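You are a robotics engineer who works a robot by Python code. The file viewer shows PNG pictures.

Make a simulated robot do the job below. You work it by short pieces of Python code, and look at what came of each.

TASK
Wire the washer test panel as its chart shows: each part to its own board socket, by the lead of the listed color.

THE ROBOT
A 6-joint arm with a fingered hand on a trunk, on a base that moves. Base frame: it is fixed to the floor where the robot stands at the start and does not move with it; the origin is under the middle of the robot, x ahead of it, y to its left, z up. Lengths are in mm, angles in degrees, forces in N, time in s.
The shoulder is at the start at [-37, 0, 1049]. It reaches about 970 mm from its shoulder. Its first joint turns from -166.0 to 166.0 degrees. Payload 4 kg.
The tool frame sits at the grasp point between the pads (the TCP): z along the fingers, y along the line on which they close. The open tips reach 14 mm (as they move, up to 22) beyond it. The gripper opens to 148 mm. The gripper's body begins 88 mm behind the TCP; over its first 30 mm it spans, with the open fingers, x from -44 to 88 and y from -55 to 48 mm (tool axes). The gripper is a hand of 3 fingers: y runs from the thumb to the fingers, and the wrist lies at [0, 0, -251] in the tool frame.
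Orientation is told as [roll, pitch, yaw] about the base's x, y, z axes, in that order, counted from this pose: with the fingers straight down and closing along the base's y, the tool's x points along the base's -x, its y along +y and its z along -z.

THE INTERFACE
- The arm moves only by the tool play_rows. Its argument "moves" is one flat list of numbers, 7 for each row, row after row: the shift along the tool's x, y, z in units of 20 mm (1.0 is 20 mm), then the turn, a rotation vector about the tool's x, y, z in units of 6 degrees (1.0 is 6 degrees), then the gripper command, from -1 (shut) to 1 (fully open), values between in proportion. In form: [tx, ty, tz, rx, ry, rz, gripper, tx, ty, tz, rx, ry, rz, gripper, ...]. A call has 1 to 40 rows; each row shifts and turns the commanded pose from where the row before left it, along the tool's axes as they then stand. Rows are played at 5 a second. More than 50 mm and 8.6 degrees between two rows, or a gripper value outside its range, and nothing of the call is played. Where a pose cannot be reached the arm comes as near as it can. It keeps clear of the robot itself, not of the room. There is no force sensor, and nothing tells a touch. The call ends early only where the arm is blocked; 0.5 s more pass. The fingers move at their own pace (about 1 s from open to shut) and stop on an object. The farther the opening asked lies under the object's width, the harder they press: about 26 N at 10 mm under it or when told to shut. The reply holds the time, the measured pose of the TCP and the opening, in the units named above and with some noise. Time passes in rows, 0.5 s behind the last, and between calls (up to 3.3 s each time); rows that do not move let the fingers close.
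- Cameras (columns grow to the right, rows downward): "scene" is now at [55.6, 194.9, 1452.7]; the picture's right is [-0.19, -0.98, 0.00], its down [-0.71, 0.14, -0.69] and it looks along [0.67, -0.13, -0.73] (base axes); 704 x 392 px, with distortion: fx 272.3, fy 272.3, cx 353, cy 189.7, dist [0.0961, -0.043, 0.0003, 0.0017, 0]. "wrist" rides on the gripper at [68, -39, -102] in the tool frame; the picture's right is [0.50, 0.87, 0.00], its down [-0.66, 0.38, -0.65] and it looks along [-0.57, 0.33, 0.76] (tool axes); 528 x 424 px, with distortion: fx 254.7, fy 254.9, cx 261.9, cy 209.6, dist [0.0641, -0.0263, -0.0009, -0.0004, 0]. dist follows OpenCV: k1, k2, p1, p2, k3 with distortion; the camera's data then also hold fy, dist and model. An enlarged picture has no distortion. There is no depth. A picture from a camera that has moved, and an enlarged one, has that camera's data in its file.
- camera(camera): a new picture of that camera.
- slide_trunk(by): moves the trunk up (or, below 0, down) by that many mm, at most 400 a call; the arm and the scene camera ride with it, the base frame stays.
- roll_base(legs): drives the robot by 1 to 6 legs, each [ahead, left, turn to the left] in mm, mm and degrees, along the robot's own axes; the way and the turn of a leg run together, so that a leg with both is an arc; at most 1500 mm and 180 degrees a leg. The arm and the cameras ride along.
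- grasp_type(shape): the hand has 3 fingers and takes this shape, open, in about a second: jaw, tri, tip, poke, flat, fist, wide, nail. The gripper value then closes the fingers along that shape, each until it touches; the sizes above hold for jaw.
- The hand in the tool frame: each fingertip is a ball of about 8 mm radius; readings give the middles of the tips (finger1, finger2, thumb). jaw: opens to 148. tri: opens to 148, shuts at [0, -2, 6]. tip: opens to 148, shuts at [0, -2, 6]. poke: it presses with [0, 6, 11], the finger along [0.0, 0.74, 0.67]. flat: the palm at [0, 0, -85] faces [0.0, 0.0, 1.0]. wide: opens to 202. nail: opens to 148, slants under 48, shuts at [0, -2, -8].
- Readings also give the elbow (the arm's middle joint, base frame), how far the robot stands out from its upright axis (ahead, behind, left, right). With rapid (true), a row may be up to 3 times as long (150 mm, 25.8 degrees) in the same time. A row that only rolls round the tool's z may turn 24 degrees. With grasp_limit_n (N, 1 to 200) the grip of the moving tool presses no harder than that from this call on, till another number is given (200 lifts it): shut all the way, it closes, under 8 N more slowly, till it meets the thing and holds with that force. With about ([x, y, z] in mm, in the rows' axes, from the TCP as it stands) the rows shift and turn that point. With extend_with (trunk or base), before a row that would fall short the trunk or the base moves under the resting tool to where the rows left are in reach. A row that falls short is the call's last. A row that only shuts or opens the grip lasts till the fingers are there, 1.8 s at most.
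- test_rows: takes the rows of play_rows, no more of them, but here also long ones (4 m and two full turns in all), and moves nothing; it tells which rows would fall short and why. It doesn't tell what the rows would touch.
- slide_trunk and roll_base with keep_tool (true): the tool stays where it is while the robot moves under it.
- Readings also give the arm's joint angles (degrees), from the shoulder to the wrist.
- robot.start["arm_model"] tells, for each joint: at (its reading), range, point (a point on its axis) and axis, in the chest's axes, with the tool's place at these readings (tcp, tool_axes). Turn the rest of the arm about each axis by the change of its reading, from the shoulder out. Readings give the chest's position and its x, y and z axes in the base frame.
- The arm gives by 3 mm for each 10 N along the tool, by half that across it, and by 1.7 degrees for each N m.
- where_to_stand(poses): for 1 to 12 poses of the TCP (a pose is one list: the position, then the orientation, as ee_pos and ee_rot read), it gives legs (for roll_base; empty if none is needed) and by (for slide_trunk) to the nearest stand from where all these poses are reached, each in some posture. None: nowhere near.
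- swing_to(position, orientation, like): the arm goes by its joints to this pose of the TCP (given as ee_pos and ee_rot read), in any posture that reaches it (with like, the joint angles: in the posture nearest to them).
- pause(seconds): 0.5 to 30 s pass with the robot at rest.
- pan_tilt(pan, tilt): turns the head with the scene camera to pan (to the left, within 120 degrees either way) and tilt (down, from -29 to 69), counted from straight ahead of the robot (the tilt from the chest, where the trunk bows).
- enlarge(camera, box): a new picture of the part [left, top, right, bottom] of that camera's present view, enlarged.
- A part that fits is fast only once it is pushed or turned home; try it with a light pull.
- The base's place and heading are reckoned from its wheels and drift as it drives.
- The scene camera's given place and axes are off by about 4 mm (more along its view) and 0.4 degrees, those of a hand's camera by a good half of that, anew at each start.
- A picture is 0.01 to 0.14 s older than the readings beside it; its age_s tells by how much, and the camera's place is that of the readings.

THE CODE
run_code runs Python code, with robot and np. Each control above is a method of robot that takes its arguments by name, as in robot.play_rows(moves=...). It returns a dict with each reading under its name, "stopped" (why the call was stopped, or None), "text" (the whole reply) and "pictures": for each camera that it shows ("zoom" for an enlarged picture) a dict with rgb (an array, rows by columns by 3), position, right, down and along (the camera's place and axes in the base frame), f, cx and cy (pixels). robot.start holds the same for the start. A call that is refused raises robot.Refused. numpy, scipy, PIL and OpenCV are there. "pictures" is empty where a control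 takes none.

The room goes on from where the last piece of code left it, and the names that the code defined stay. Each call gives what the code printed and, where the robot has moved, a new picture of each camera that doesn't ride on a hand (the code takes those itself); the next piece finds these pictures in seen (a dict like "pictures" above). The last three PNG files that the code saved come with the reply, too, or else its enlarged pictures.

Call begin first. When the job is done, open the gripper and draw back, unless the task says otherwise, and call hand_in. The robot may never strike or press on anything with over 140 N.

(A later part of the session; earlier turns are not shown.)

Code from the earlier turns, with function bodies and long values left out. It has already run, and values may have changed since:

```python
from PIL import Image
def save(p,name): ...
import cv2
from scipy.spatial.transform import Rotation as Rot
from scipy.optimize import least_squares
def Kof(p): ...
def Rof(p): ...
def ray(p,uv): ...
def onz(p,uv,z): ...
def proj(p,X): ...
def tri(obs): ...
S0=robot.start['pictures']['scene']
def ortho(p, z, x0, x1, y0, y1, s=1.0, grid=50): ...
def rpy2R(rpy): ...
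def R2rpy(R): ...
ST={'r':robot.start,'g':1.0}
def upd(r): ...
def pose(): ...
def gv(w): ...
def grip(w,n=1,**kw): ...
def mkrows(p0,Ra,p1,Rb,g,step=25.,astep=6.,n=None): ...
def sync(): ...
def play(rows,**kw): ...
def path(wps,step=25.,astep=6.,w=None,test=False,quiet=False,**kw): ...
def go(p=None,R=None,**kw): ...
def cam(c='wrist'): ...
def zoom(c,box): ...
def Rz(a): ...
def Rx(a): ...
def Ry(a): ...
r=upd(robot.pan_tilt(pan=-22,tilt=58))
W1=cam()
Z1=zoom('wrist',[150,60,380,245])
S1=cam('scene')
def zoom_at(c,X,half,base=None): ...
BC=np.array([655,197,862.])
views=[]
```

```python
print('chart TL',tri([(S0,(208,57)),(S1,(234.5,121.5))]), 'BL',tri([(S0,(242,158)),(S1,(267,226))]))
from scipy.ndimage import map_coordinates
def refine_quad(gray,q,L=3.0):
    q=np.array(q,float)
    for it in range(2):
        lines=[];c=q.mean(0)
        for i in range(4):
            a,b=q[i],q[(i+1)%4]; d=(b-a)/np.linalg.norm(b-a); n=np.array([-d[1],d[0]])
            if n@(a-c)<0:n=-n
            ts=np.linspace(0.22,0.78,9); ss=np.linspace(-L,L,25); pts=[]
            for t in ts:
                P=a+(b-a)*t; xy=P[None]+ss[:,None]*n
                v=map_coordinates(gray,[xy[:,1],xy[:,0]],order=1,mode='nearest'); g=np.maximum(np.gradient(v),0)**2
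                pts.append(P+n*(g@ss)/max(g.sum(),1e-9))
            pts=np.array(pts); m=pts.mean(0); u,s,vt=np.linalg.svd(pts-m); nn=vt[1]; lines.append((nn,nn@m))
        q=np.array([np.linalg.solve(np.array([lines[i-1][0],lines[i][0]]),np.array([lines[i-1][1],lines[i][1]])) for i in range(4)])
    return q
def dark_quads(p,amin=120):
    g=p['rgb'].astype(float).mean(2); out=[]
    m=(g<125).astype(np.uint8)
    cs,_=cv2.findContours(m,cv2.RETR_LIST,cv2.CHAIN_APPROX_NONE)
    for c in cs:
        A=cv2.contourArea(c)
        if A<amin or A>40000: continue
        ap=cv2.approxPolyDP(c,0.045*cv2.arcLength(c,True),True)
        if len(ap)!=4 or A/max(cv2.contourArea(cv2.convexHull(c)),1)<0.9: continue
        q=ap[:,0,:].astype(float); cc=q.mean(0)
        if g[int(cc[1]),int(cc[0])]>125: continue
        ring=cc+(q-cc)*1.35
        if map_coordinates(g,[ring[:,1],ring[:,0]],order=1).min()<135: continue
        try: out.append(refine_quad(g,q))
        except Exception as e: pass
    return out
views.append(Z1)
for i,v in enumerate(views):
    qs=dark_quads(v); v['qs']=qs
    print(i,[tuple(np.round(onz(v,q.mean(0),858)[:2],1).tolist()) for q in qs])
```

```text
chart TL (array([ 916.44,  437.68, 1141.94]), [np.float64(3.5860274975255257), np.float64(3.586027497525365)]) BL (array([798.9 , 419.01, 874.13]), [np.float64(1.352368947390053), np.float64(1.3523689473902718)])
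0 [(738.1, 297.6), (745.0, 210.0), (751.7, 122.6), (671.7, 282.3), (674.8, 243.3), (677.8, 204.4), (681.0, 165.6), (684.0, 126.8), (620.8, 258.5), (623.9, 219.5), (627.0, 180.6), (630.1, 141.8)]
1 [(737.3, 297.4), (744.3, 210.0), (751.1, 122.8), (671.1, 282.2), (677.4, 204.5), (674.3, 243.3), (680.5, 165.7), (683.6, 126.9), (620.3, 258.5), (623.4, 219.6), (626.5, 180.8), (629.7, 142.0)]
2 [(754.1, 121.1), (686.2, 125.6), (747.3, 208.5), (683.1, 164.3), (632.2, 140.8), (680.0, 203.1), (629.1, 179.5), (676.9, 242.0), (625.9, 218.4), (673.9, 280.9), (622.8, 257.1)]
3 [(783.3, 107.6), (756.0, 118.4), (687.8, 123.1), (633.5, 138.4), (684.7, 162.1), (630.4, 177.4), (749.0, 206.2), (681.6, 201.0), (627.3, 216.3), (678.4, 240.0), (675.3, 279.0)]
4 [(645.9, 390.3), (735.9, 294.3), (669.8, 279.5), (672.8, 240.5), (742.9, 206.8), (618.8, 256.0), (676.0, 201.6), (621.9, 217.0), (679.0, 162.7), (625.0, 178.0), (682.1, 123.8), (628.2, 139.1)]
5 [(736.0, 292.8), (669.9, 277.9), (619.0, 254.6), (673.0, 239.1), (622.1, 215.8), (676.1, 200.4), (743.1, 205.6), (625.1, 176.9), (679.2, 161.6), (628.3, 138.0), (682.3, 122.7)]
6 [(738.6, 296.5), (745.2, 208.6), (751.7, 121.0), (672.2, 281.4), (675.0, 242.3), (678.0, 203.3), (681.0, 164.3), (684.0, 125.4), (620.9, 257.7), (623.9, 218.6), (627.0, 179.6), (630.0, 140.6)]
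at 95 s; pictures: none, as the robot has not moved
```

```python
YAW=4.6
ex=Rz(YAW)[:,0]; ey=Rz(YAW)[:,1]; ez=np.array([0,0,1.])
SOCK0={'J1':(672,281),'J2':(675,242),'J3':(678,203),'J4':(681,164),'J5':(684,125),'J6':(621,257),'J7':(624,218),'J8':(627,179),'J9':(630,140),'COLD':(738,296),'LEVEL':(745,208),'PROBE':(752,121)}
names=list(SOCK0)
obs=[]
for i,v in enumerate(views):
    for q in v['qs']:
        c=onz(v,q.mean(0),858)
        for k,n in enumerate(names):
            if np.linalg.norm(c[:2]-SOCK0[n])<9:
                P=np.array([onz(v,u,858)-c for u in q]); sg=np.sign(np.stack([P@ex,P@ey],1))
                obs.append((i,k,q,sg))
def corr(p,he):
    Rc=Rof(p).T; q=dict(p); q['position']=np.array(p['position'])+Rc@he[:3]
    Rn=Rc@Rot.from_rotvec(np.radians(he[3:6])).as_matrix(); q['right'],q['down'],q['along']=Rn.T; return q
def res(x):
    he=x[:6]; hx,hy,yaw=x[6:9]; S=x[9:9+3*len(names)].reshape(-1,3); dv=x[9+3*len(names):].reshape(-1,6)
    e1,e2=Rz(yaw)[:,0],Rz(yaw)[:,1]; out=[]
    vs=[corr(corr(v,he),dv[i]) for i,v in enumerate(views)]
    for i,k,q,sg in obs:
        X=S[k]+sg[:,:1]*hx*e1+sg[:,1:]*hy*e2
        out.append((proj(vs[i],X)-q).ravel()/0.3)
    out.append((dv/np.array([.4,.4,.4,.08,.08,.08])).ravel()); out.append(he/np.array([3,3,3,.3,.3,.3]))
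    return np.concatenate(out)
x0=np.concatenate([np.zeros(6),[5,7,4.6],np.array([[*SOCK0[n],858] for n in names]).ravel(),np.zeros(6*len(views))])
sol=least_squares(res,x0,loss='soft_l1'); x=sol.x
print('he',x[:6],'hx,hy,yaw',x[6:9],'rms',np.sqrt(np.mean(sol.fun**2)))
for n,s in zip(names,x[9:9+36].reshape(-1,3)): print(n,s)
print(x[45:].reshape(-1,6))
for i in range(5):
    r=robot.pause(seconds=0.5); w=cam(); print(r['ee_pos'],r['ee_rot'],r['robot x, y, heading'],w['position'],w['along']*100)
```

```text
he [-2.33 -1.17 -0.8  -0.14 -0.01 -0.32] hx,hy,yaw [4.59 6.41 4.84] rms 0.5511553487313898
J1 [672.09 279.76 856.36]
J2 [675.41 240.52 856.34]
J3 [678.72 201.29 856.38]
J4 [682.03 162.07 856.41]
J5 [685.35 122.87 856.45]
J6 [620.77 255.63 856.45]
J7 [624.1  216.41 856.37]
J8 [627.42 177.2  856.39]
J9 [630.76 137.98 856.42]
COLD [738.94 295.34 856.38]
LEVEL [746.41 207.06 856.44]
PROBE [753.88 118.75 856.44]
[[-0.25  0.06 -0.23  0.03 -0.1   0.05]
 [-0.28  0.4   0.07 -0.03 -0.04  0.07]
 [ 0.28  0.16 -0.06 -0.02  0.01  0.02]
 [-0.33 -0.64  0.07  0.01  0.   -0.02]
 [ 0.05  0.09  0.11  0.01  0.02 -0.04]
 [ 0.18 -0.09 -0.2  -0.02  0.03 -0.03]
 [ 0.27 -0.18  0.2   0.01  0.04 -0.07]]
[641.1, 129.6, 981.3] [-0.3, 0.3, 64.8] [170.1, 156.3, 5.0] [ 645.4   53.  1083.3] [ -5.04  64.71 -76.08]
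[641.1, 129.6, 981.3] [-0.3, 0.3, 64.8] [170.1, 156.3, 5.0] [ 645.4   53.  1083.3] [ -5.04  64.71 -76.08]
[641.1, 129.6, 981.3] [-0.3, 0.3, 64.8] [170.1, 156.3, 5.0] [ 645.4   53.  1083.3] [ -5.04  64.71 -76.08]
[641.1, 129.6, 981.2] [-0.3, 0.3, 64.8] [170.1, 156.3, 5.0] [ 645.4   53.  1083.3] [ -5.04  64.71 -76.08]
[641.1, 129.6, 981.2] [-0.3, 0.3, 64.8] [170.1, 156.3, 5.0] [ 645.4   53.  1083.3] [ -5.04  64.71 -76.08]
at 97 s; pictures: scene
```

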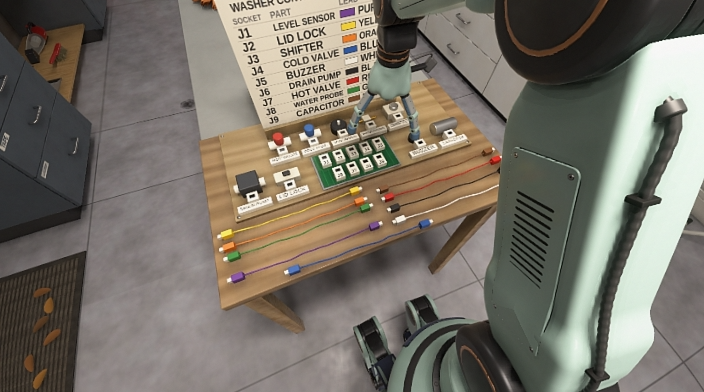

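```python
HE=x[:6].copy(); YAW=x[8]; RT=Rz(YAW); ex,ey=RT[:,0],RT[:,1]
SOCK={n:s.copy() for n,s in zip(names,x[9:45].reshape(-1,3))}
OT=np.array([SOCK['J3'][0],SOCK['J3'][1],0.]); ZS=856.4
def T2B(p): return OT+RT@np.array(p,float)
def B2T(p): return (np.array(p,float)-OT)@RT
def cam(c='wrist'):
    p=robot.camera(camera=c)['pictures'][c]; p=corr(p,HE) if c=='wrist' else p; p['tp'],p['tR']=pose(); return p
def zoom(c,box):
    p=robot.enlarge(camera=c,box=[int(round(b)) for b in box])['pictures']['zoom']; p=corr(p,HE) if c=='wrist' else p; p['tp'],p['tR']=pose(); return p
def orthoT(p,z,x0,x1,y0,y1,s=2.0,grid=20):
    q=dict(p); q['position']=B2T(p['position'])
    for k in ('right','down','along'): q[k]=np.array(p[k])@RT
    return ortho(q,z,x0,x1,y0,y1,s,grid)
def tile(ims,n,size=(528,424)):
    ims=[cv2.resize(i['rgb'] if isinstance(i,dict) else i,size) for i in ims]
    while len(ims)%n: ims.append(np.zeros_like(ims[0]))
    return Image.fromarray(np.vstack([np.hstack(ims[i:i+n]) for i in range(0,len(ims),n)]))
V2=[]
for tp,look in [((-90,-245,985),(-20,-245,856)),((-40,-150,985),(30,-150,856)),((-40,150,985),(30,170,856)),((-90,245,985),(-20,245,856))]:
    go(T2B(tp),rpy2R([0,0,-30+YAW]),astep=8); robot.pause(seconds=0.5)
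    v=zoom_at('wrist',T2B(look),130); V2.append(v)
    print([tuple(np.round(B2T(onz(v,q.mean(0),ZS))[:2],2).tolist()) for q in dark_quads(v)])
tile(V2,2).save('a.png')
print({n:B2T(s)[:2].round(2).tolist() for n,s in SOCK.items()})
```

```text
at [610.  -49.9 984.9] err [ 0.29  0.53 -0.1 ] [-0.18  0.09 -0.04] w 148.0 q [30.4, 16.3, 0.0, 93.8, 5.7, 61.0, -92.6]
[(67.19, -93.37), (67.44, -181.57), (-50.28, -191.48), (-50.18, -284.56), (-74.84, -166.58)]
at [650.9  49.1 984.2] err [-0.62  0.65 -0.8 ] [-0.04 -0.09 -0.24] w 148.0 q [17.8, 17.0, 0.0, 91.4, 3.5, 61.8, -78.9]
[(197.67, -55.3), (198.3, -96.37), (68.7, -90.18), (68.91, -178.9), (0.71, -41.02), (0.74, -80.41), (-49.42, -188.81), (-52.48, -60.78)]
at [627.  348.8 985.3] err [0.79 1.42 0.3 ] [-0.04 -0.09 -0.24] w 148.0 q [-18.1, 17.5, 0.0, 90.5, -3.8, 62.2, -40.1]
[(67.99, 180.14), (68.03, 91.94), (0.37, 82.14), (-14.78, 190.61), (-49.7, 189.9)]
at [570.3 439.5 983.9] err [ 1.92  1.68 -1.1 ] [-0.09 -0.18 -0.24] w 148.0 q [-30.8, 17.1, 0.0, 92.7, -6.1, 61.4, -26.4]
[(68.95, 179.87), (69.19, 91.66), (-49.0, 282.66), (-48.76, 189.51)]
{'J1': [0.01, 78.75], 'J2': [0.0, 39.37], 'J3': [0.0, 0.0], 'J4': [-0.01, -39.35], 'J5': [-0.02, -78.69], 'J6': [-53.17, 59.04], 'J7': [-53.15, 19.68], 'J8': [-53.16, -19.68], 'J9': [-53.13, -59.03], 'COLD': [67.93, 88.64], 'LEVEL': [67.93, 0.04], 'PROBE': [67.93, -88.58]}
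at 108 s; pictures: scene, a.png
```

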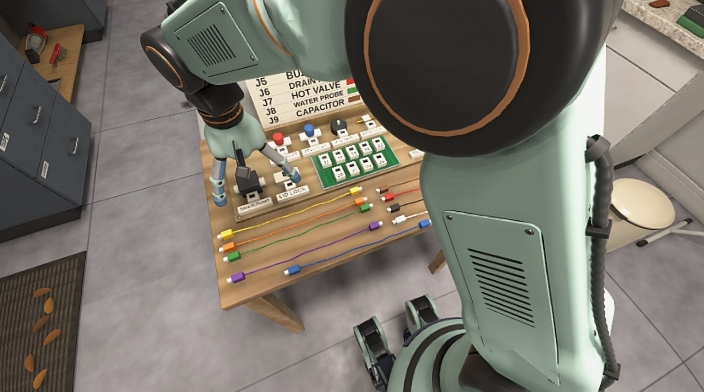

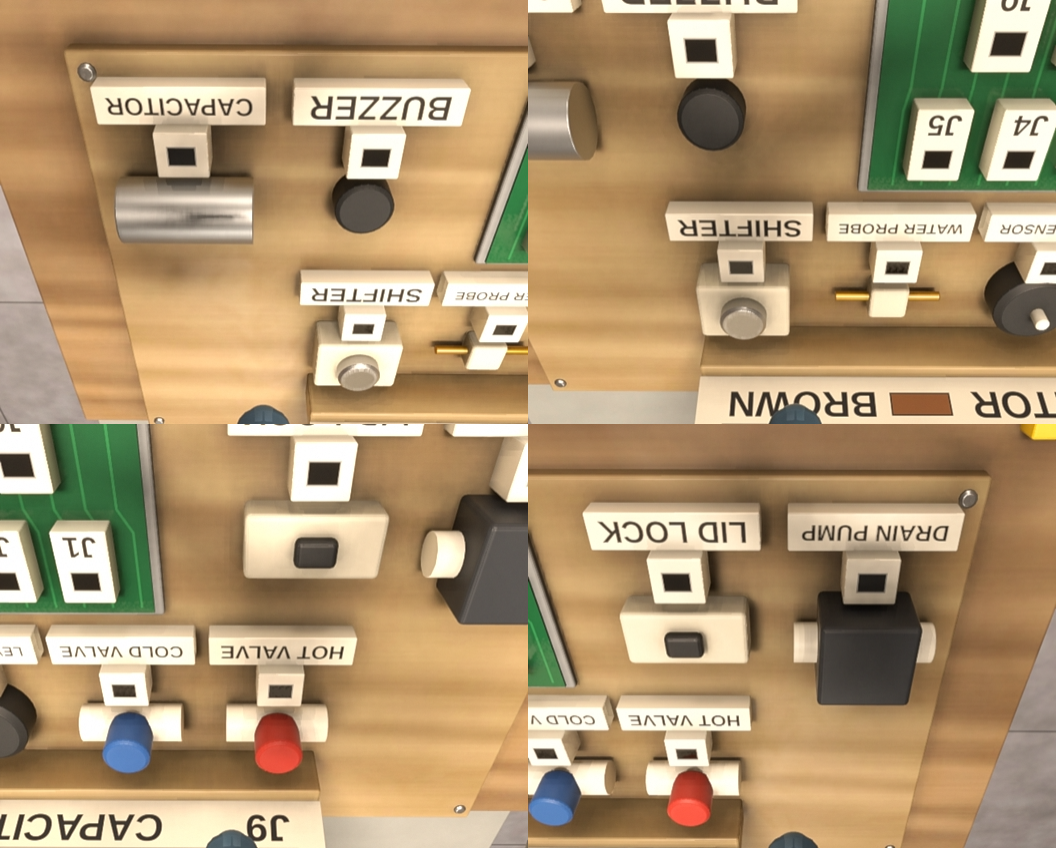

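```python
for n,p in {'BUZZER':(-49.5,-187),'CAP':(-49.5,-280),'LID':(-49.5,187),'DRAIN':(-49.5,280),'HOT':(67.93,177.2),'SHIFTER':(67.93,-177.2)}.items(): SOCK[n]=T2B([*p,ZS])
PY=np.array([552,228,835.]); print(B2T(PY))
V3=[]
for off,yaw in [((-60,0,110),-30),((-10,-40,110),60),((20,0,110),-210)]:
    go(None if False else T2B(B2T(PY)+np.array(off)+[0,0,20]),rpy2R([0,0,yaw+YAW]) if yaw!=-210 else rpy2R([0,0,-90+YAW]),astep=8)
    go(T2B(B2T(PY)+off),rpy2R([0,0,yaw+YAW]),astep=8); robot.pause(seconds=0.5)
    V3.append(zoom_at('wrist',PY,44))
tile(V3,3).save('a.png'); print([v['rgb'].shape for v in V3])
```

```text
[-124.02   37.31  835.  ]
at [491.5 223.8 965.3] err [-0.71  0.86  0.3 ] [ 0.23 -0.22 -0.14] w 148.0 q [-7.1, -4.0, 0.0, 125.3, -1.5, 48.3, -51.8]
at [491.  224.8 944.9] err [-1.21  1.86 -0.1 ] [ 0.18 -0.09 -0.14] w 148.0 q [-7.1, -1.9, 0.0, 126.6, -1.8, 45.0, -51.6]
at [545.3 187.6 965. ] err [-0.11  0.3   0.  ] [ 0.04  0.09 -0.34] w 148.0 q [0.1, 2.6, 0.0, 116.4, 0.1, 50.9, -149.7]
at [543.8 188.2 944.9] err [-1.61  0.9  -0.1 ] [ 0.09  0.18 -0.24] w 148.0 q [0.1, 4.2, 0.0, 117.9, 0.1, 47.8, -149.7]
at [572.  231.6 967.5] err [0.07 1.91 2.5 ] [-0.01  0.1  -0.14] w 148.0 q [-5.6, 6.8, 0.0, 110.0, -1.2, 53.0, 6.4]
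at [572.5 230.7 946.3] err [0.57 1.01 1.3 ] [-0.05  0.13 -0.34] w 148.0 q [-5.6, 8.4, 0.0, 111.4, -1.2, 50.1, 126.8]
[(425, 528, 3), (425, 528, 3), (425, 528, 3)]
at 124 s; pictures: scene, a.png
```

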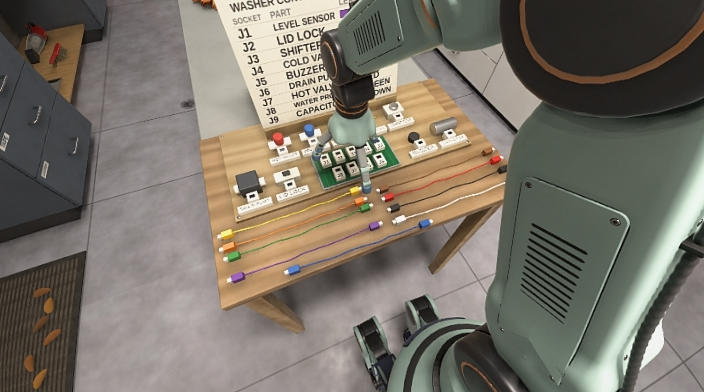

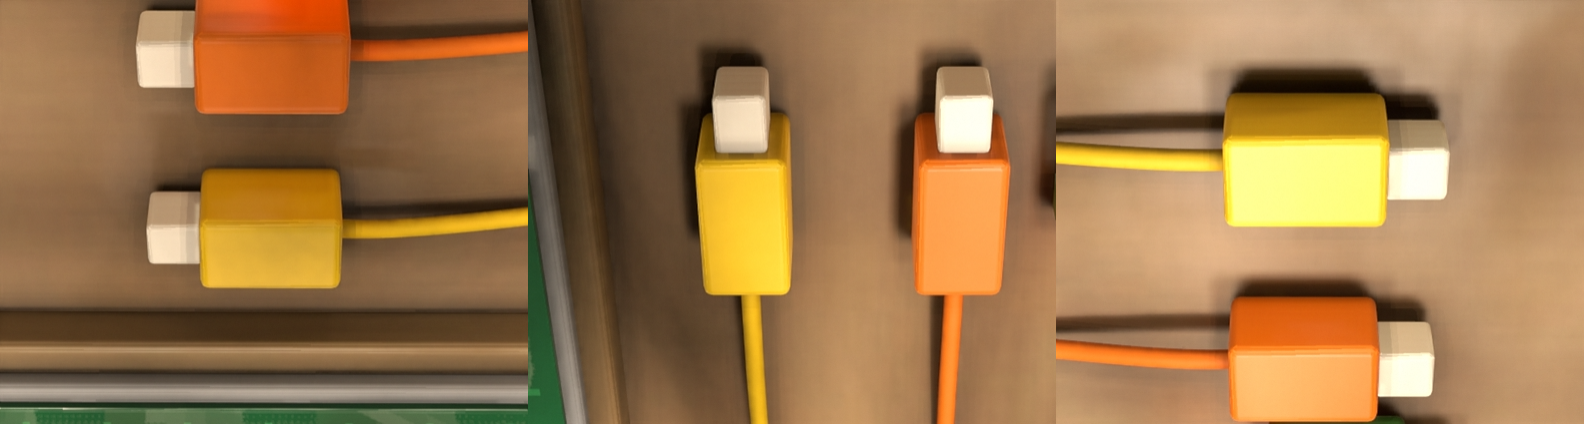

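```python
a,b,c=V3
pts={'top front near(-x)':[(a,(200,220)),(b,(793-528,163)),(c,(1386-1056,227))],
'top front far(+x)':[(a,(201,289)),(b,(696-528,163)),(c,(1388-1056,138))],
'top back near':[(a,(342,220)),(b,(790-528,295)),(c,(1227-1056,227))],
'top back far':[(a,(340,289)),(b,(704-528,295)),(c,(1224-1056,138))],
'bot front near':[(a,(201,169)),(b,(790-528,113))],
'bot front far':[(b,(702-528,113)),(c,(1385-1056,94))],
'nose top near':[(a,(146,226)),(b,(769-528,96)),(c,(1447-1056,199))],
'nose top far':[(a,(147,264)),(b,(713-528,96)),(c,(1449-1056,149))],
'nose bot near':[(a,(149,191)),(b,(768-528,67))],
'nose bot far':[(b,(716-528,67)),(c,(1446-1056,120))]}
for k,o in pts.items():
    X,e=tri(o); print(k,B2T(X),np.round(e,2))
```

```text
top front near(-x) [-124.52   27.51  838.62] [0.31 0.23 0.36]
top front far(+x) [-110.58   27.52  838.94] [0.54 0.79 0.86]
top back near [-124.14   50.68  838.54] [0.55 0.87 0.69]
top back far [-110.51   50.71  838.85] [0.42 0.95 0.82]
bot front near [-123.64   27.1   822.16] [0.41 0.41]
bot front far [-110.23   27.37  823.63] [0.82 0.82]
nose top near [-121.32   18.41  835.7 ] [0.33 0.47 0.61]
nose top far [-113.47   18.42  835.78] [0.58 0.83 0.96]
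nose bot near [-120.64   18.28  824.61] [0.53 0.53]
nose bot far [-113.05   18.45  826.46] [0.74 0.74]
at 124 s; pictures: none, as the robot has not moved
```

```python
go(T2B([-140,20,1050]),rpy2R([0,0,-90+YAW]),astep=8)
grip(24,4)
w=cam(); z=zoom('wrist',[90,100,430,373]); 
zs=zoom_at('scene',T2B([-140,20,1110]),110)
Image.fromarray(cv2.resize(z['rgb'],None,fx=2,fy=2,interpolation=cv2.INTER_CUBIC)).save('a.png'); Image.fromarray(cv2.resize(zs['rgb'],None,fx=2,fy=2,interpolation=cv2.INTER_CUBIC)).save('b.png')
print(ST['r']['fingertips'])
```

```text
at [ 538.   211.1 1052.6] err [0.47 1.69 2.6 ] [ 0.03 -0.4  -0.04] w 148.0 q [-3.7, -4.2, 0.0, 109.3, -0.8, 64.4, 4.3]
[[18.4, 10.0, 5.9], [-17.5, 8.7, 6.4], [0.3, -19.6, 5.8]]
at 130 s; pictures: scene, a.png, b.png
```

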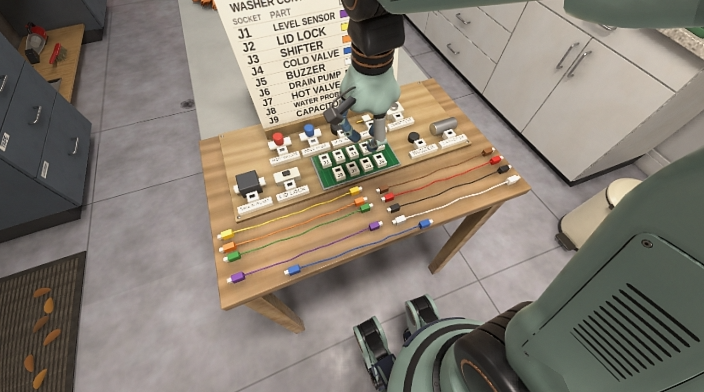

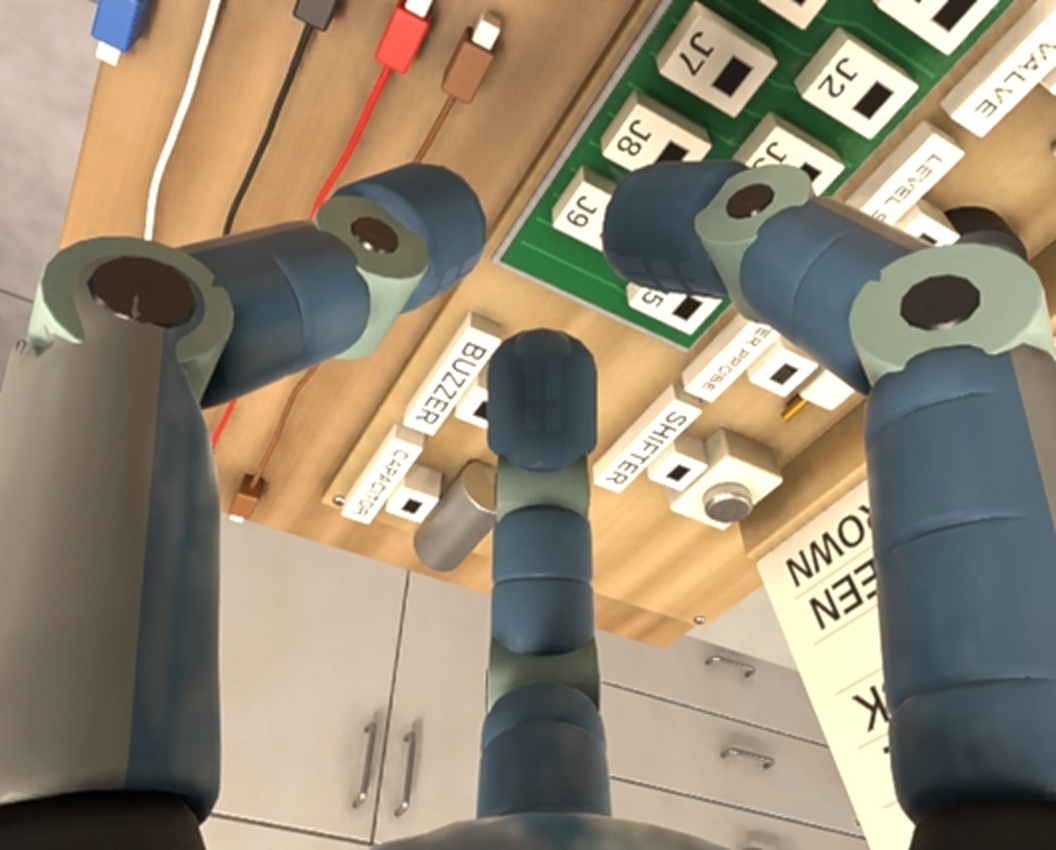

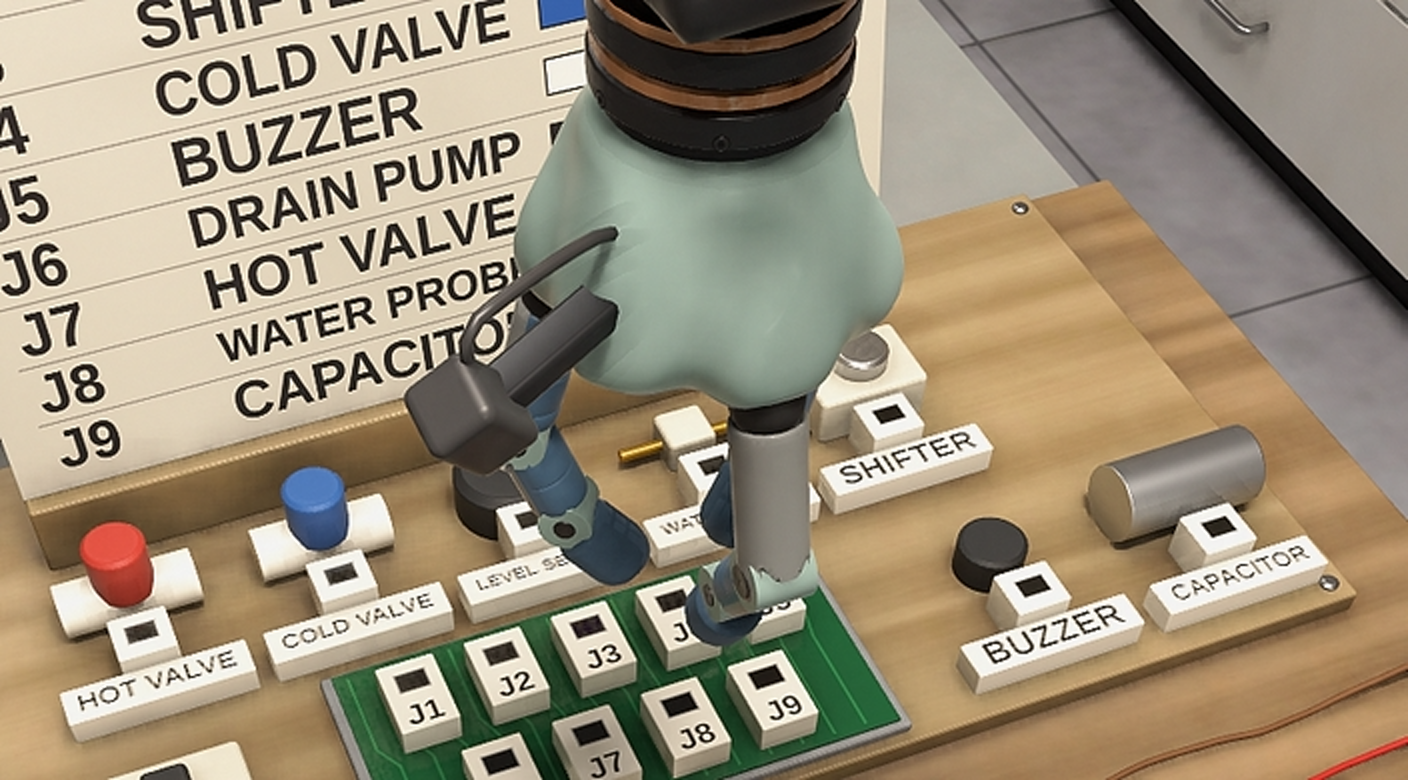

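```python
def intool(p):
    q=dict(p); R=p['tR']; q['position']=(np.array(p['position'])-p['tp'])@R
    for k in ('right','down','along'): q[k]=np.array(p[k])@R
    return q
zt=intool(z); print(zt['position'],zt['along'])
def onplane(p,uv,n,d):
    o,v=ray(p,uv); return o+v*(d-o@n)/(v@n)
rd={'t':np.array([0,-1.,0]),'f1':np.array([.866,.5,0]),'f2':np.array([-.866,.5,0])}
for nm,uv,f,n in [('th mid',(143,289),'t',(1,0,0)),('th dist',(374,233),'t',(1,0,0)),('f1 mid',(940,299),'f1',(.5,-.866,0)),('f1 dist',(749,200),'f1',(.5,-.866,0))]:
    X=onplane(zt,np.array(uv)/2,np.array(n,float),8.); print(nm,X@rd[f],X[2])
im=cv2.resize(z['rgb'],None,fx=2,fy=2,interpolation=cv2.INTER_CUBIC)
for t in ST['r']['fingertips']:
    uv=proj(zt,t)[0]*2; d=(np.array(t)-zt['position'])@zt['along']; cv2.circle(im,tuple(int(a) for a in uv),int(2*zt['f']*8/d),(255,0,0),1)
Image.fromarray(im).save('a.png')
# heights
for nm,o in {'cold top':[(views[0],(408,382)),(views[4],(708-528,815-424)),(views[5],(1118-1056,770-424))],
 'level pin':[(views[0],(274,372)),(views[2],(1519-1056,305)),(views[4],(615-528,729-424))],
 'probe label near-right':[(views[0],(66,276)),(views[1],(578-528,291))],
 'pump top corner':[(V2[3],(919-528,628-424)),(S1,(229,274))],
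 'buzzer top':[(V2[0],(363,207)),(views[2],(1213-1056,381))],
 'shifter top':[(V2[0],(358,373)),(V2[1],(743-528,320))],
 'lid top':[(V2[2],(316,553-424)),(V2[3],(685-528,645-424))]}.items():
    X,e=tri(o); print(nm,B2T(X),np.round(e,1))
print('chart',B2T([916,438,1142]),B2T([799,419,874]))
```

```text
[  68.36  -44.3  -102.54] [-0.57  0.33  0.76]
th mid 53.30315985545167 -39.65345302293201
th dist 33.16449291921728 -14.17344536208131
f1 mid 47.96347671626843 -37.160195835550226
f1 dist 34.01714660261506 -6.177294113838357
cold top [100.29  89.25 871.14] [3.7 2.6 1.1]
level pin [101.24   2.22 865.92] [1.5 2.1 2.9]
probe label near-right [  28.66 -118.76  853.11] [0.4 0.4]
pump top corner [-168.91  249.95 1097.09] [10.7 10.7]
buzzer top [ -12.82 -189.39  838.42] [1.5 1.5]
shifter top [ 108.9  -179.55  857.77] [0.5 0.5]
lid top [-16.52 190.25 861.13] [0.3 0.3]
chart [ 256.4   215.86 1142.  ] [138.21 206.79 874.  ]
at 130 s; pictures: a.png
```

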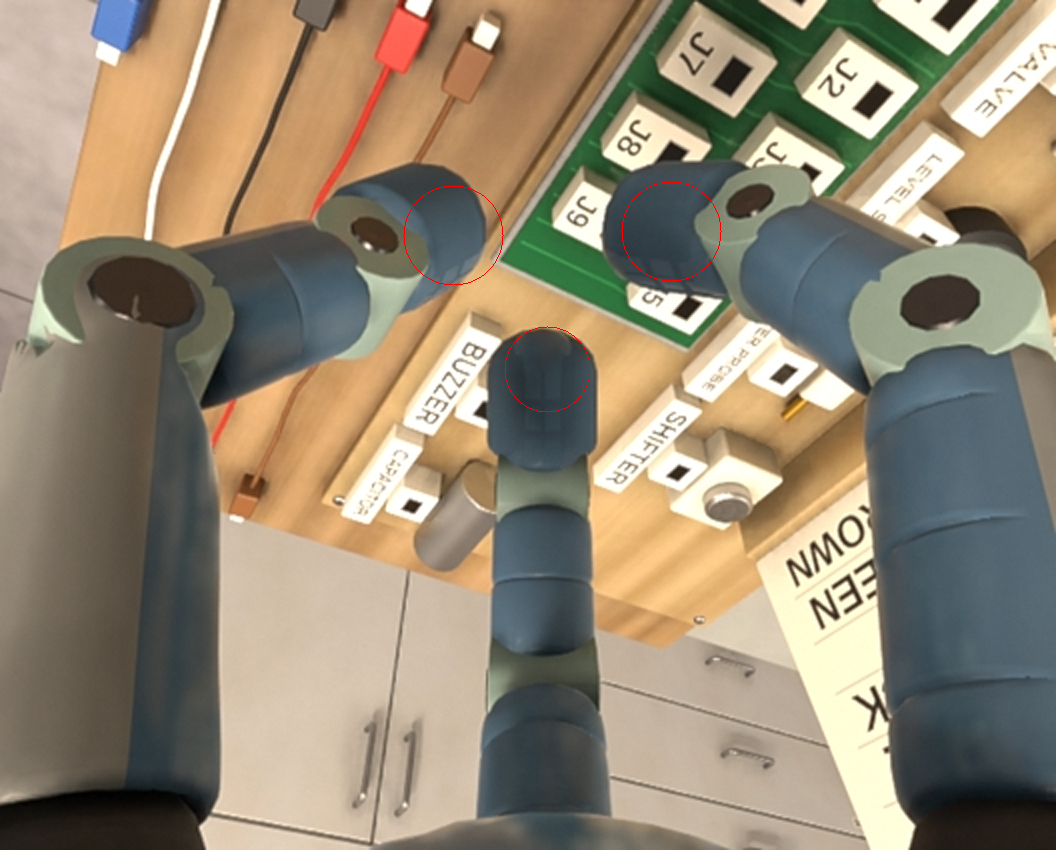

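```python
for v in [corr(v,HE) for v in views[:6]]+V2+V3+[w,z]:
    t=intool(v); print(t['position'],t['along']*100,t['right']*100)
r=upd(robot.pause(seconds=1)); print(r['ee_pos'],r['ee_rot'],r['fingertips']); print(intool(cam())['position'])
```

```text
[  69.58  -42.47 -101.81] [-56.84  33.08  75.33] [50.63 86.24  0.33]
[  70.31  -42.58 -100.32] [-56.83  32.95  75.39] [50.59 86.26  0.45]
[  67.7   -42.26 -102.19] [-56.61  33.18  75.46] [50.68 86.21  0.1 ]
[  66.52  -42.34 -103.19] [-56.64  32.93  75.55] [50.61 86.25  0.35]
[  68.3   -39.94 -102.91] [-56.93  32.67  75.43] [50.27 86.44  0.52]
[  68.03  -39.17 -101.76] [-56.94  32.16  75.67] [50.01 86.59  0.83]
[  68.57  -42.06 -101.21] [-57.05  32.74  75.33] [50.38 86.37  0.61]
[  68.66  -42.03 -102.46] [-56.74  33.08  75.41] [50.59 86.26  0.25]
[  68.88  -41.8  -100.76] [-56.76  33.03  75.41] [50.57 86.28  0.27]
[  66.85  -43.36 -101.87] [-56.5   33.13  75.57] [50.71 86.2   0.12]
[  68.28  -41.25 -102.08] [-56.79  32.74  75.52] [50.46 86.34  0.51]
[  67.66  -42.77 -102.29] [-56.86  32.75  75.46] [50.32 86.41  0.42]
[  66.65  -43.48 -102.23] [-56.81  32.95  75.42] [50.56 86.27  0.4 ]
[  68.36  -44.3  -102.54] [-56.6   32.87  75.6 ] [50.41 86.37  0.2 ]
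[  68.36  -44.3  -102.54] [-56.6   32.87  75.6 ] [50.41 86.37  0.2 ]
[538.1, 211.3, 1052.3] [0.1, -0.1, -85.5] [[18.4, 10.0, 5.9], [-16.7, 9.7, 5.8], [0.3, -19.6, 5.8]]
[  68.36  -44.3  -102.54]
at 131 s; pictures: scene
```

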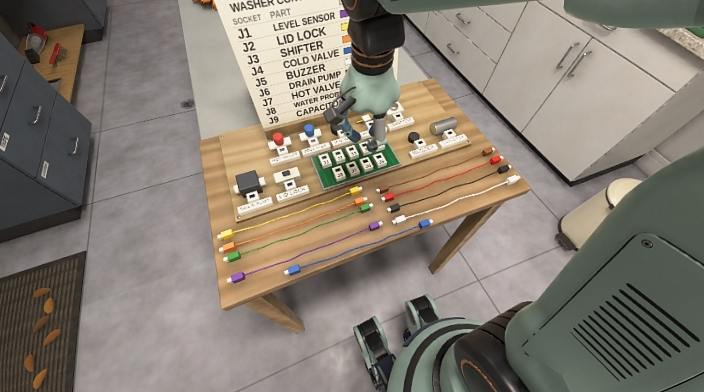

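```python
allv=[corr(v,HE) for v in views[:6]]+V2+V3+[w]
CP=np.mean([intool(v)['position'] for v in allv],0)
CR=Rot.from_matrix([Rof(intool(v)).T for v in allv]).mean().as_matrix()
print(CP,CR.T*100)
def toolpose(p):
    R=Rot.from_matrix(Rof(p).T@CR.T).as_matrix(); return np.array(p['position'])-R@CP,R
def _fix(p,c):
    if c=='wrist':
        p=corr(p,HE); p['tp'],p['tR']=toolpose(p)
    return p
def cam(c='wrist'): return _fix(robot.camera(camera=c)['pictures'][c],c)
def zoom(c,box): return _fix(robot.enlarge(camera=c,box=[int(round(b)) for b in box])['pictures']['zoom'],c)
def zoom_at(c,X,half,base=None):
    p=base or cam(c); uv=proj(p,X)[0]; H,W=p['rgb'].shape[:2]
    hw=half; hh=half*H/W
    u=np.clip(uv[0],hw,W-hw); v=np.clip(uv[1],hh,H-hh)
    return zoom(c,[u-hw,v-hh,u+hw,v+hh])
z['tp'],z['tR']=toolpose(z); zt=intool(z)
print(z['tp']-ST['cp'],np.degrees(Rot.from_matrix(z['tR']@ST['cR'].T).as_rotvec()))
for nm,uv,f,n in [('th mid',(143,289),'t',(1,0,0)),('th dist',(374,233),'t',(1,0,0)),('f1 mid',(940,299),'f1',(.5,-.866,0)),('f1 dist',(749,200),'f1',(.5,-.866,0))]:
    X=onplane(zt,np.array(uv)/2,np.array(n,float),9.); print(nm,X@rd[f],X[2])
im=cv2.resize(z['rgb'],None,fx=2,fy=2,interpolation=cv2.INTER_CUBIC)
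for t in ST['r']['fingertips']:
    uv=proj(zt,t)[0]*2; d=(np.array(t)-zt['position'])@zt['along']; cv2.circle(im,tuple(int(a) for a in uv),int(2*zt['f']*8/d),(255,0,0),1)
Image.fromarray(im).save('a.png')
```

```text
[  68.17  -42.13 -101.97] [[ 50.49  86.32   0.38]
 [-65.02  38.32 -65.61]
 [-56.78  32.88  75.47]]
[-1.63  2.15  2.7 ] [ 0.06 -0.13 -0.39]
th mid 50.91606139410928 -40.678704397714064
th dist 31.257563435827056 -15.835716891490762
f1 mid 48.26018733976967 -39.67692023882215
f1 dist 34.889851034741255 -10.230414104507659
at 131 s; pictures: a.png
```

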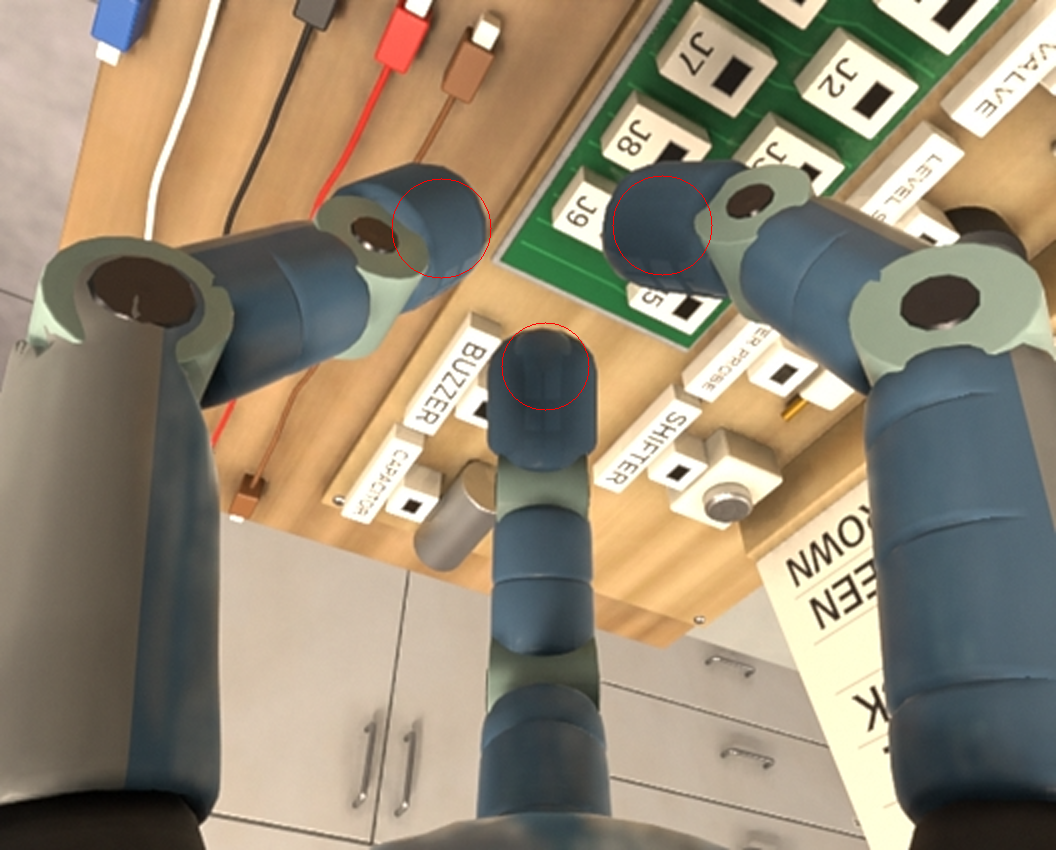

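```python
from scipy.ndimage import gaussian_filter
# plug frame: x = toward nose (a), y = thickness (n), z = width (u); origin at the middle of the body's front face
DIM=dict(L=23.3,T=13.8,W=17.0,l=9.0,t=7.9,w=11.6,r=0.9,rn=0.6)
def boxes(D): return [(np.array([-D['L']/2,0,0]),np.array([D['L'],D['T'],D['W']])/2,D['r']),(np.array([D['l']/2-1,0,0]),np.array([D['l']+2,D['t'],D['w']])/2,D['rn'])]
def raybox(o,P,c,h):
    d=P-o; 
    with np.errstate(divide='ignore',invalid='ignore'):
        t1=(c-h-o)/d; t2=(c+h-o)/d
    tn=np.minimum(t1,t2).max(1); tf=np.maximum(t1,t2).min(1)
    return (tn<tf)&(tn<0.997)&(tf>0)
def edge_samples(oc,D,sp=1.0):
    # returns list of (box,axis,s1,s2,t,kind) visible from camera point oc in the plug frame
    out=[];B=boxes(D)
    for bi,(c,h,r) in enumerate(B):
        for ax in range(3):
            j,k=(ax+1)%3,(ax+2)%3
            for s1 in(-1,1):
                for s2 in(-1,1):
                    v1=s1*(oc[j]-c[j])-h[j]>0; v2=s2*(oc[k]-c[k])-h[k]>0
                    if not(v1 or v2): continue
                    if bi==1 and ((j==0 and s1<0) or (k==0 and s2<0)): continue
                    n=max(3,int(2*(h[ax]-1.5)/sp))
                    for t in np.linspace(-1,1,n): out.append((bi,ax,s1,s2,t,int(v1 and v2)))
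    S=np.array(out); P,Dv=sample_pts(S,oc,D); ok=np.ones(len(S),bool)
    for bi,(c,h,r) in enumerate(B):
        ok&=~(raybox(oc,P,c,h+0.3)&(S[:,0]!=bi))
    ok&=~((S[:,0]==1)&(P[:,0]<0.6))
    return S[ok]
def sample_pts(S,oc,D):
    B=boxes(D); n=len(S); I=np.arange(n); bi=S[:,0].astype(int); ax=S[:,1].astype(int); j=(ax+1)%3;k=(ax+2)%3
    C=np.array([b[0] for b in B])[bi];H=np.array([b[1] for b in B])[bi];r=np.array([b[2] for b in B])[bi]
    P=C.copy(); P[I,ax]+=S[:,4]*(H[I,ax]-1.5); P[I,j]+=S[:,2]*(H[I,j]-r); P[I,k]+=S[:,3]*(H[I,k]-r)
    Dv=np.zeros((n,3));Dv[I,ax]=1; N=np.zeros((n,3));N[I,j]=S[:,2]*.7071;N[I,k]=S[:,3]*.7071
    M=np.cross(Dv,P-oc); M/=np.linalg.norm(M,axis=1)[:,None]; M*=np.sign((M*N).sum(1))[:,None]
    return P+r[:,None]*np.where(S[:,5:6]>0,N,M),Dv
def pproj(p,X):
    c=(X-p['position'])@Rof(p).T
    if p.get('dist',None) is not None: return proj(p,X)
    return np.stack([c[:,0]/c[:,2]*p['f']+p['cx'],c[:,1]/c[:,2]*p['f']+p['cy']],1)
def finger_caps(tips):
    caps=[]
    for t,f in zip(tips,('f1','f2','t')):
        t=np.array(t,float); e=rd[f]; r=t@e
        if f=='t': d=e*(r+11.5)+ez*-15.5; m=e*(51+0.45*(r-20))+ez*-40.5; b=e*45+ez*-88
        else: d=e*(r+14)+ez*-10; m=e*(48.5+0.45*(r-20))+ez*-39.5; b=e*38+ez*-88
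        caps+=[(t,d,9.5),(d,m,9.),(m,b,10.5)]
    return caps
def occluded(p,X,caps):
    o=np.array(p['position']); bad=np.zeros(len(X),bool); d=X-o; L=np.linalg.norm(d,axis=1); d=d/L[:,None]
    for a,b,r in caps:
        for s in np.linspace(0,1,6):
            c=a+(b-a)*s-o; t=np.minimum(d@c,L); bad|=np.linalg.norm(c-d*t[:,None],axis=1)<r+0.8
    return bad
def lab(p):
    if 'lab' not in p:
        L=cv2.cvtColor(p['rgb'],cv2.COLOR_RGB2LAB).astype(np.float32); p['lab']=cv2.GaussianBlur(L,(0,0),0.9)
    return p['lab']
def search(p,uv,nn,Lp):
    ss=np.arange(-Lp,Lp+.01,0.5); tt=np.stack([-nn[:,1],nn[:,0]],1); prof=0
    for o in(-2,0,2):
        xy=uv[:,None,:]+ss[None,:,None]*nn[:,None,:]+o*tt[:,None,:]
        prof=prof+cv2.remap(lab(p),xy[...,0].astype(np.float32),xy[...,1].astype(np.float32),cv2.INTER_LINEAR,borderMode=cv2.BORDER_REPLICATE)/3
    g=np.linalg.norm(np.gradient(prof,axis=1)*np.array([1,1.8,1.8]),axis=2)*2
    sc=np.minimum(g,14+0.15*g)*np.exp(-0.5*(ss/(0.9*Lp))**2)[None]
    pk=np.zeros_like(g,bool); pk[:,1:-1]=(g[:,1:-1]>=g[:,:-2])&(g[:,1:-1]>g[:,2:])
    i=np.clip(np.argmax(sc*pk,1),1,len(ss)-2); I=np.arange(len(uv))
    a,b,c=g[I,i-1],g[I,i],g[I,i+1]; off=np.clip(0.5*(a-c)/np.minimum(a-2*b+c,-1e-6),-1,1)
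    return ss[i]+0.5*off,b*pk[I,i]
def fit_plug(ps,P,R,sig=(5,5,5,10,10,10),ranges=(3,2,1.2,0.8,0.5,0.5),caps=None,D=None,fitdim=False,shift=False):
    D=dict(D or DIM); P0,R00=np.array(P,float),R.copy(); keys=['L','T','W','l','t','w'] if fitdim else []
    x=np.concatenate([np.zeros(6),[D[k] for k in keys],np.zeros(3*len(ps) if shift else 0)])
    def un(x):
        Dd=dict(D); Dd.update({k:x[6+i] for i,k in enumerate(keys)})
        return P0+R00@x[:3],R00@Rot.from_rotvec(np.radians(x[3:6])).as_matrix(),Dd,(x[6+len(keys):].reshape(-1,3) if shift else np.zeros((len(ps),3)))
    for rg in ranges:
        P,R,Dd,sh=un(x); data=[]
        for i,p in enumerate(ps):
            oc=(p['position']-P-sh[i])@R; S=edge_samples(oc,Dd); Q,Dv=sample_pts(S,oc,Dd); X=P+sh[i]+Q@R.T
            uv=pproj(p,X); t=pproj(p,X+Dv@R.T*0.1)-uv; t/=np.linalg.norm(t,axis=1)[:,None]; nn=np.stack([-t[:,1],t[:,0]],1)
            H,W=p['rgb'].shape[:2]; ok=(uv[:,0]>3)&(uv[:,0]<W-4)&(uv[:,1]>3)&(uv[:,1]<H-4)
            if caps is not None and caps[i] is not None: ok&=~occluded(p,X,caps[i])
            S,uv,nn=S[ok],uv[ok],nn[ok]; sc=p['f']/np.linalg.norm(oc)
            if len(S)==0: continue
            s,g=search(p,uv,nn,max(2.5,rg*sc)); wt=np.clip(g/8,0,1)*np.where(S[:,5]>0,0.45,1)*(g>1.5)
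            data.append((i,S,uv+s[:,None]*nn,nn,wt,sc))
        def f(x,raw=False):
            P,R,Dd,sh=un(x); o=[]
            for i,S,tg,nn,wt,sc in data:
                p=ps[i]; oc=(p['position']-P-sh[i])@R; Q,_=sample_pts(S,oc,Dd)
                e=((pproj(p,P+sh[i]+Q@R.T)-tg)*nn).sum(1)/sc
                if raw: o.append(np.where(wt>0.2,e,9))
                else:
                    c=max(0.12,rg*0.25); o.append(wt*np.sign(e)*np.sqrt(np.log1p((e/c)**2))*c/0.25)
            if raw: return np.concatenate(o)
            return np.concatenate(o+[x[:6]/np.array(sig),sh.ravel()/0.4])
        x=least_squares(f,x,diff_step=None,max_nfev=25).x
    P,R,Dd,sh=un(x); e=f(x,True)
    return dict(P=P,R=R,D=Dd,sh=sh,n=len(e),inl=float(np.mean(np.abs(e)<0.25)),x=x[:6])
def overlay(p,P,R,D=None,k=2,caps=None,im=None,col=(255,0,255)):
    D=D or DIM
    if im is None: im=cv2.resize(p['rgb'],None,fx=k,fy=k,interpolation=cv2.INTER_CUBIC)
    oc=(p['position']-P)@R; S=edge_samples(oc,D); Q,_=sample_pts(S,oc,D); X=P+Q@R.T
    bad=occluded(p,X,caps) if caps is not None else np.zeros(len(X),bool)
    for u,b in zip((pproj(p,X)+0.5)*k-0.5,bad):
        if np.all(np.abs(u)<5000): cv2.circle(im,(int(round(u[0])),int(round(u[1]))),1,(0,255,255) if b else col,-1)
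    return im
def flatR(ang,side=False):
    R=RT@Rz(ang)
    return R@Rx(90) if side else R
F=fit_plug(V3,T2B([-117.4,27.4,830.5]),flatR(-90),fitdim=True,shift=True,ranges=(1.5,1,0.6,0.4,0.4))
print(B2T(F['P']),F['x'],F['D'],F['inl'],F['sh'])
tile([overlay(v,F['P']+F['sh'][i],F['R'],F['D']) for i,v in enumerate(V3)],2,(792,636)).save('a.png')
```

```text
[-117.21   27.32  830.62] [ 0.08  0.19  0.12 -0.18  0.13  0.  ] {'L': np.float64(23.51351701942411), 'T': np.float64(13.667747164876014), 'W': np.float64(17.04484799522035), 'l': np.float64(8.857564128410107), 't': np.float64(7.834260573710182), 'w': np.float64(11.06325000236696), 'r': 0.9, 'rn': 0.6} 0.8956916099773242 [[-0.22 -0.4  -0.26]
 [ 0.86 -0.18  0.08]
 [-0.64  0.58  0.18]]
at 131 s; pictures: a.png
```

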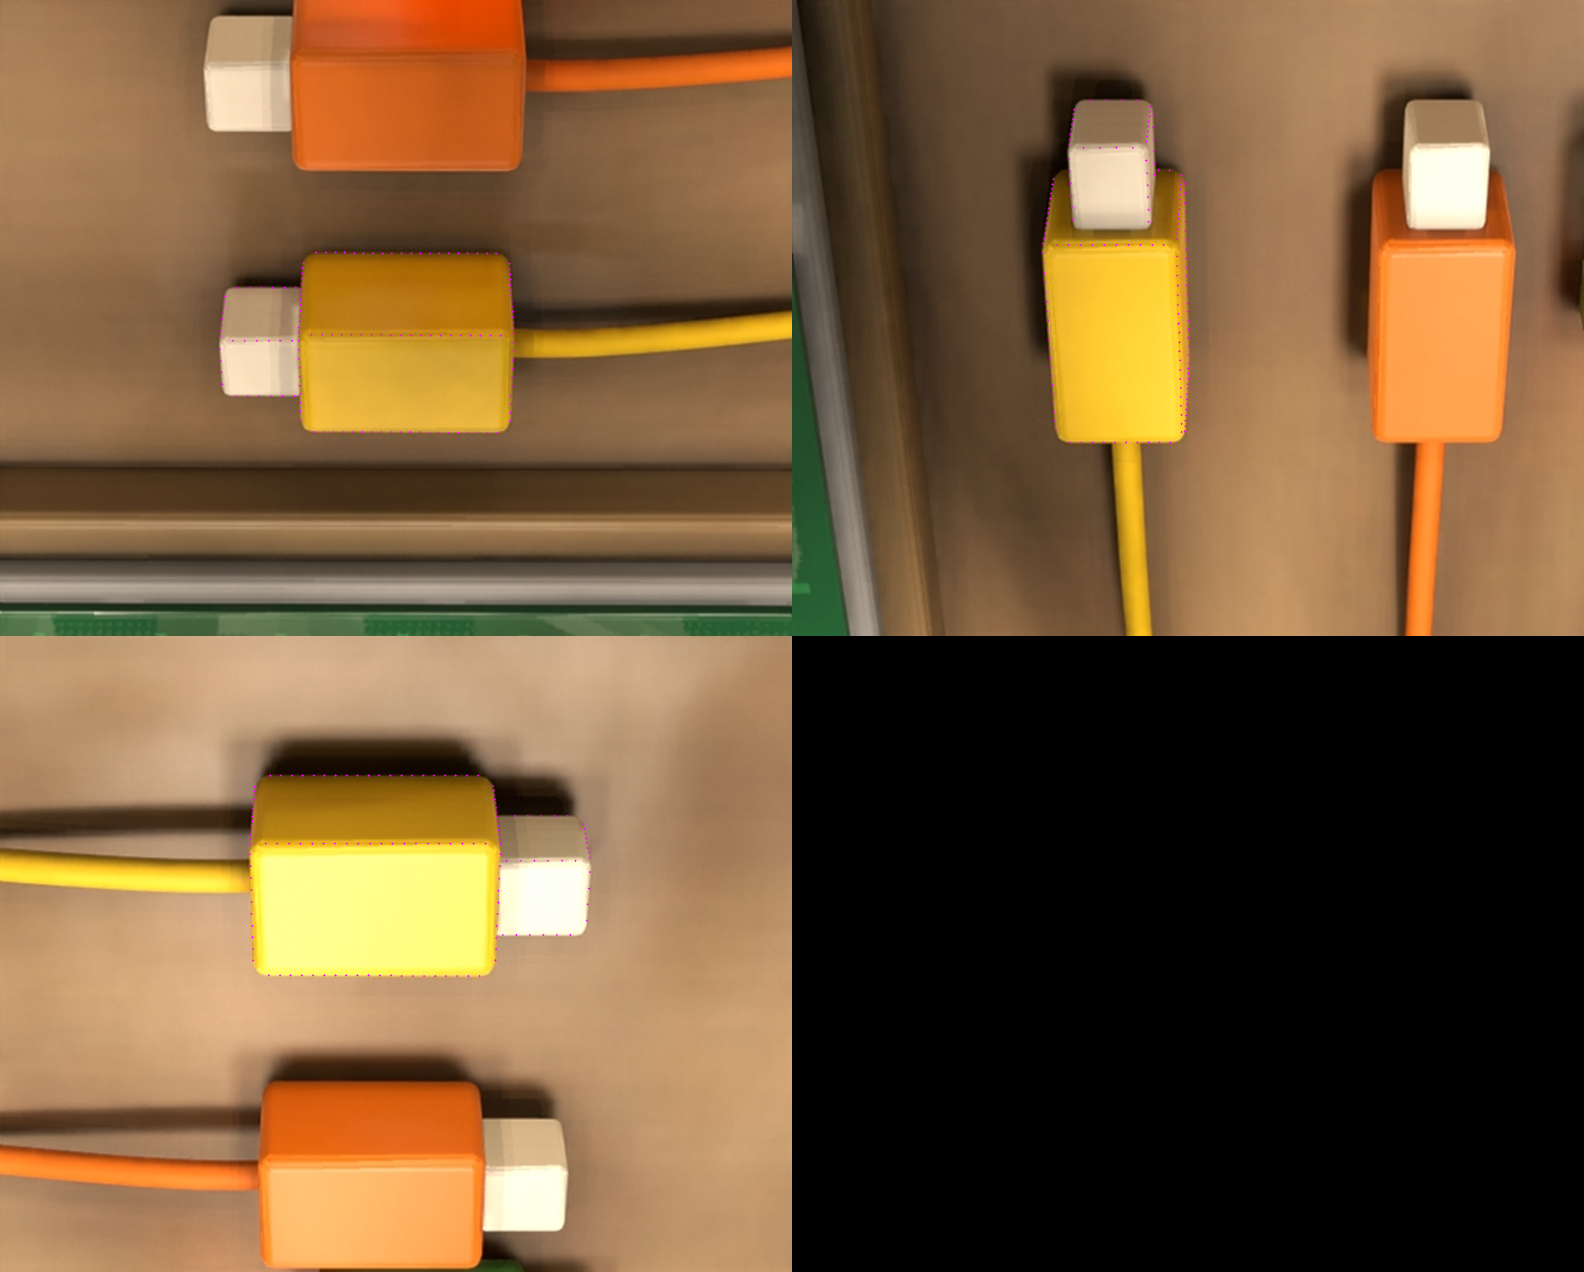

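```python
DIM.update(L=23.55,T=13.7,W=17.05,l=8.86,t=7.85,w=11.08); ZT=822.1
grip(148)
def camdown(x,y,z,tilt=15):
    # hand pose that makes the wrist camera look nearly straight down at table-frame place
    R=RT@Ry(41-tilt)@rpy2R([0,0,-30]); return T2B([x,y,z])-R@CP,R
V4=[]
for y in (280,0,-280):
    p,R=camdown(-190,y,1130,tilt=25); go(p,R,astep=8); V4.append(cam())
ims=[orthoT(v,838,-310,-60,y-140,y+140,2.2) for v,y in zip(V4,(280,0,-280))]
Image.fromarray(np.hstack(ims)).save('a.png')
```

```text
at [ 513.4  473.4 1011.9] err [-0.9   2.62  2.  ] [-0.35  0.05  0.13] w 147.7 q [-33.7, 21.5, 0.0, 82.8, 3.0, 80.6, -26.8]
at [ 539.7  193.1 1012.8] err [1.79 1.32 2.9 ] [ 0.05 -0.03 -0.06] w 147.7 q [-0.6, 8.3, 0.0, 101.1, 0.1, 76.3, -59.3]
at [ 563.   -85.9 1011.9] err [1.47 1.32 2.  ] [-0.04  0.01 -0.04] w 147.7 q [32.7, 20.4, 0.0, 84.5, -3.1, 79.9, -91.8]
at 141 s; pictures: scene, a.png
```

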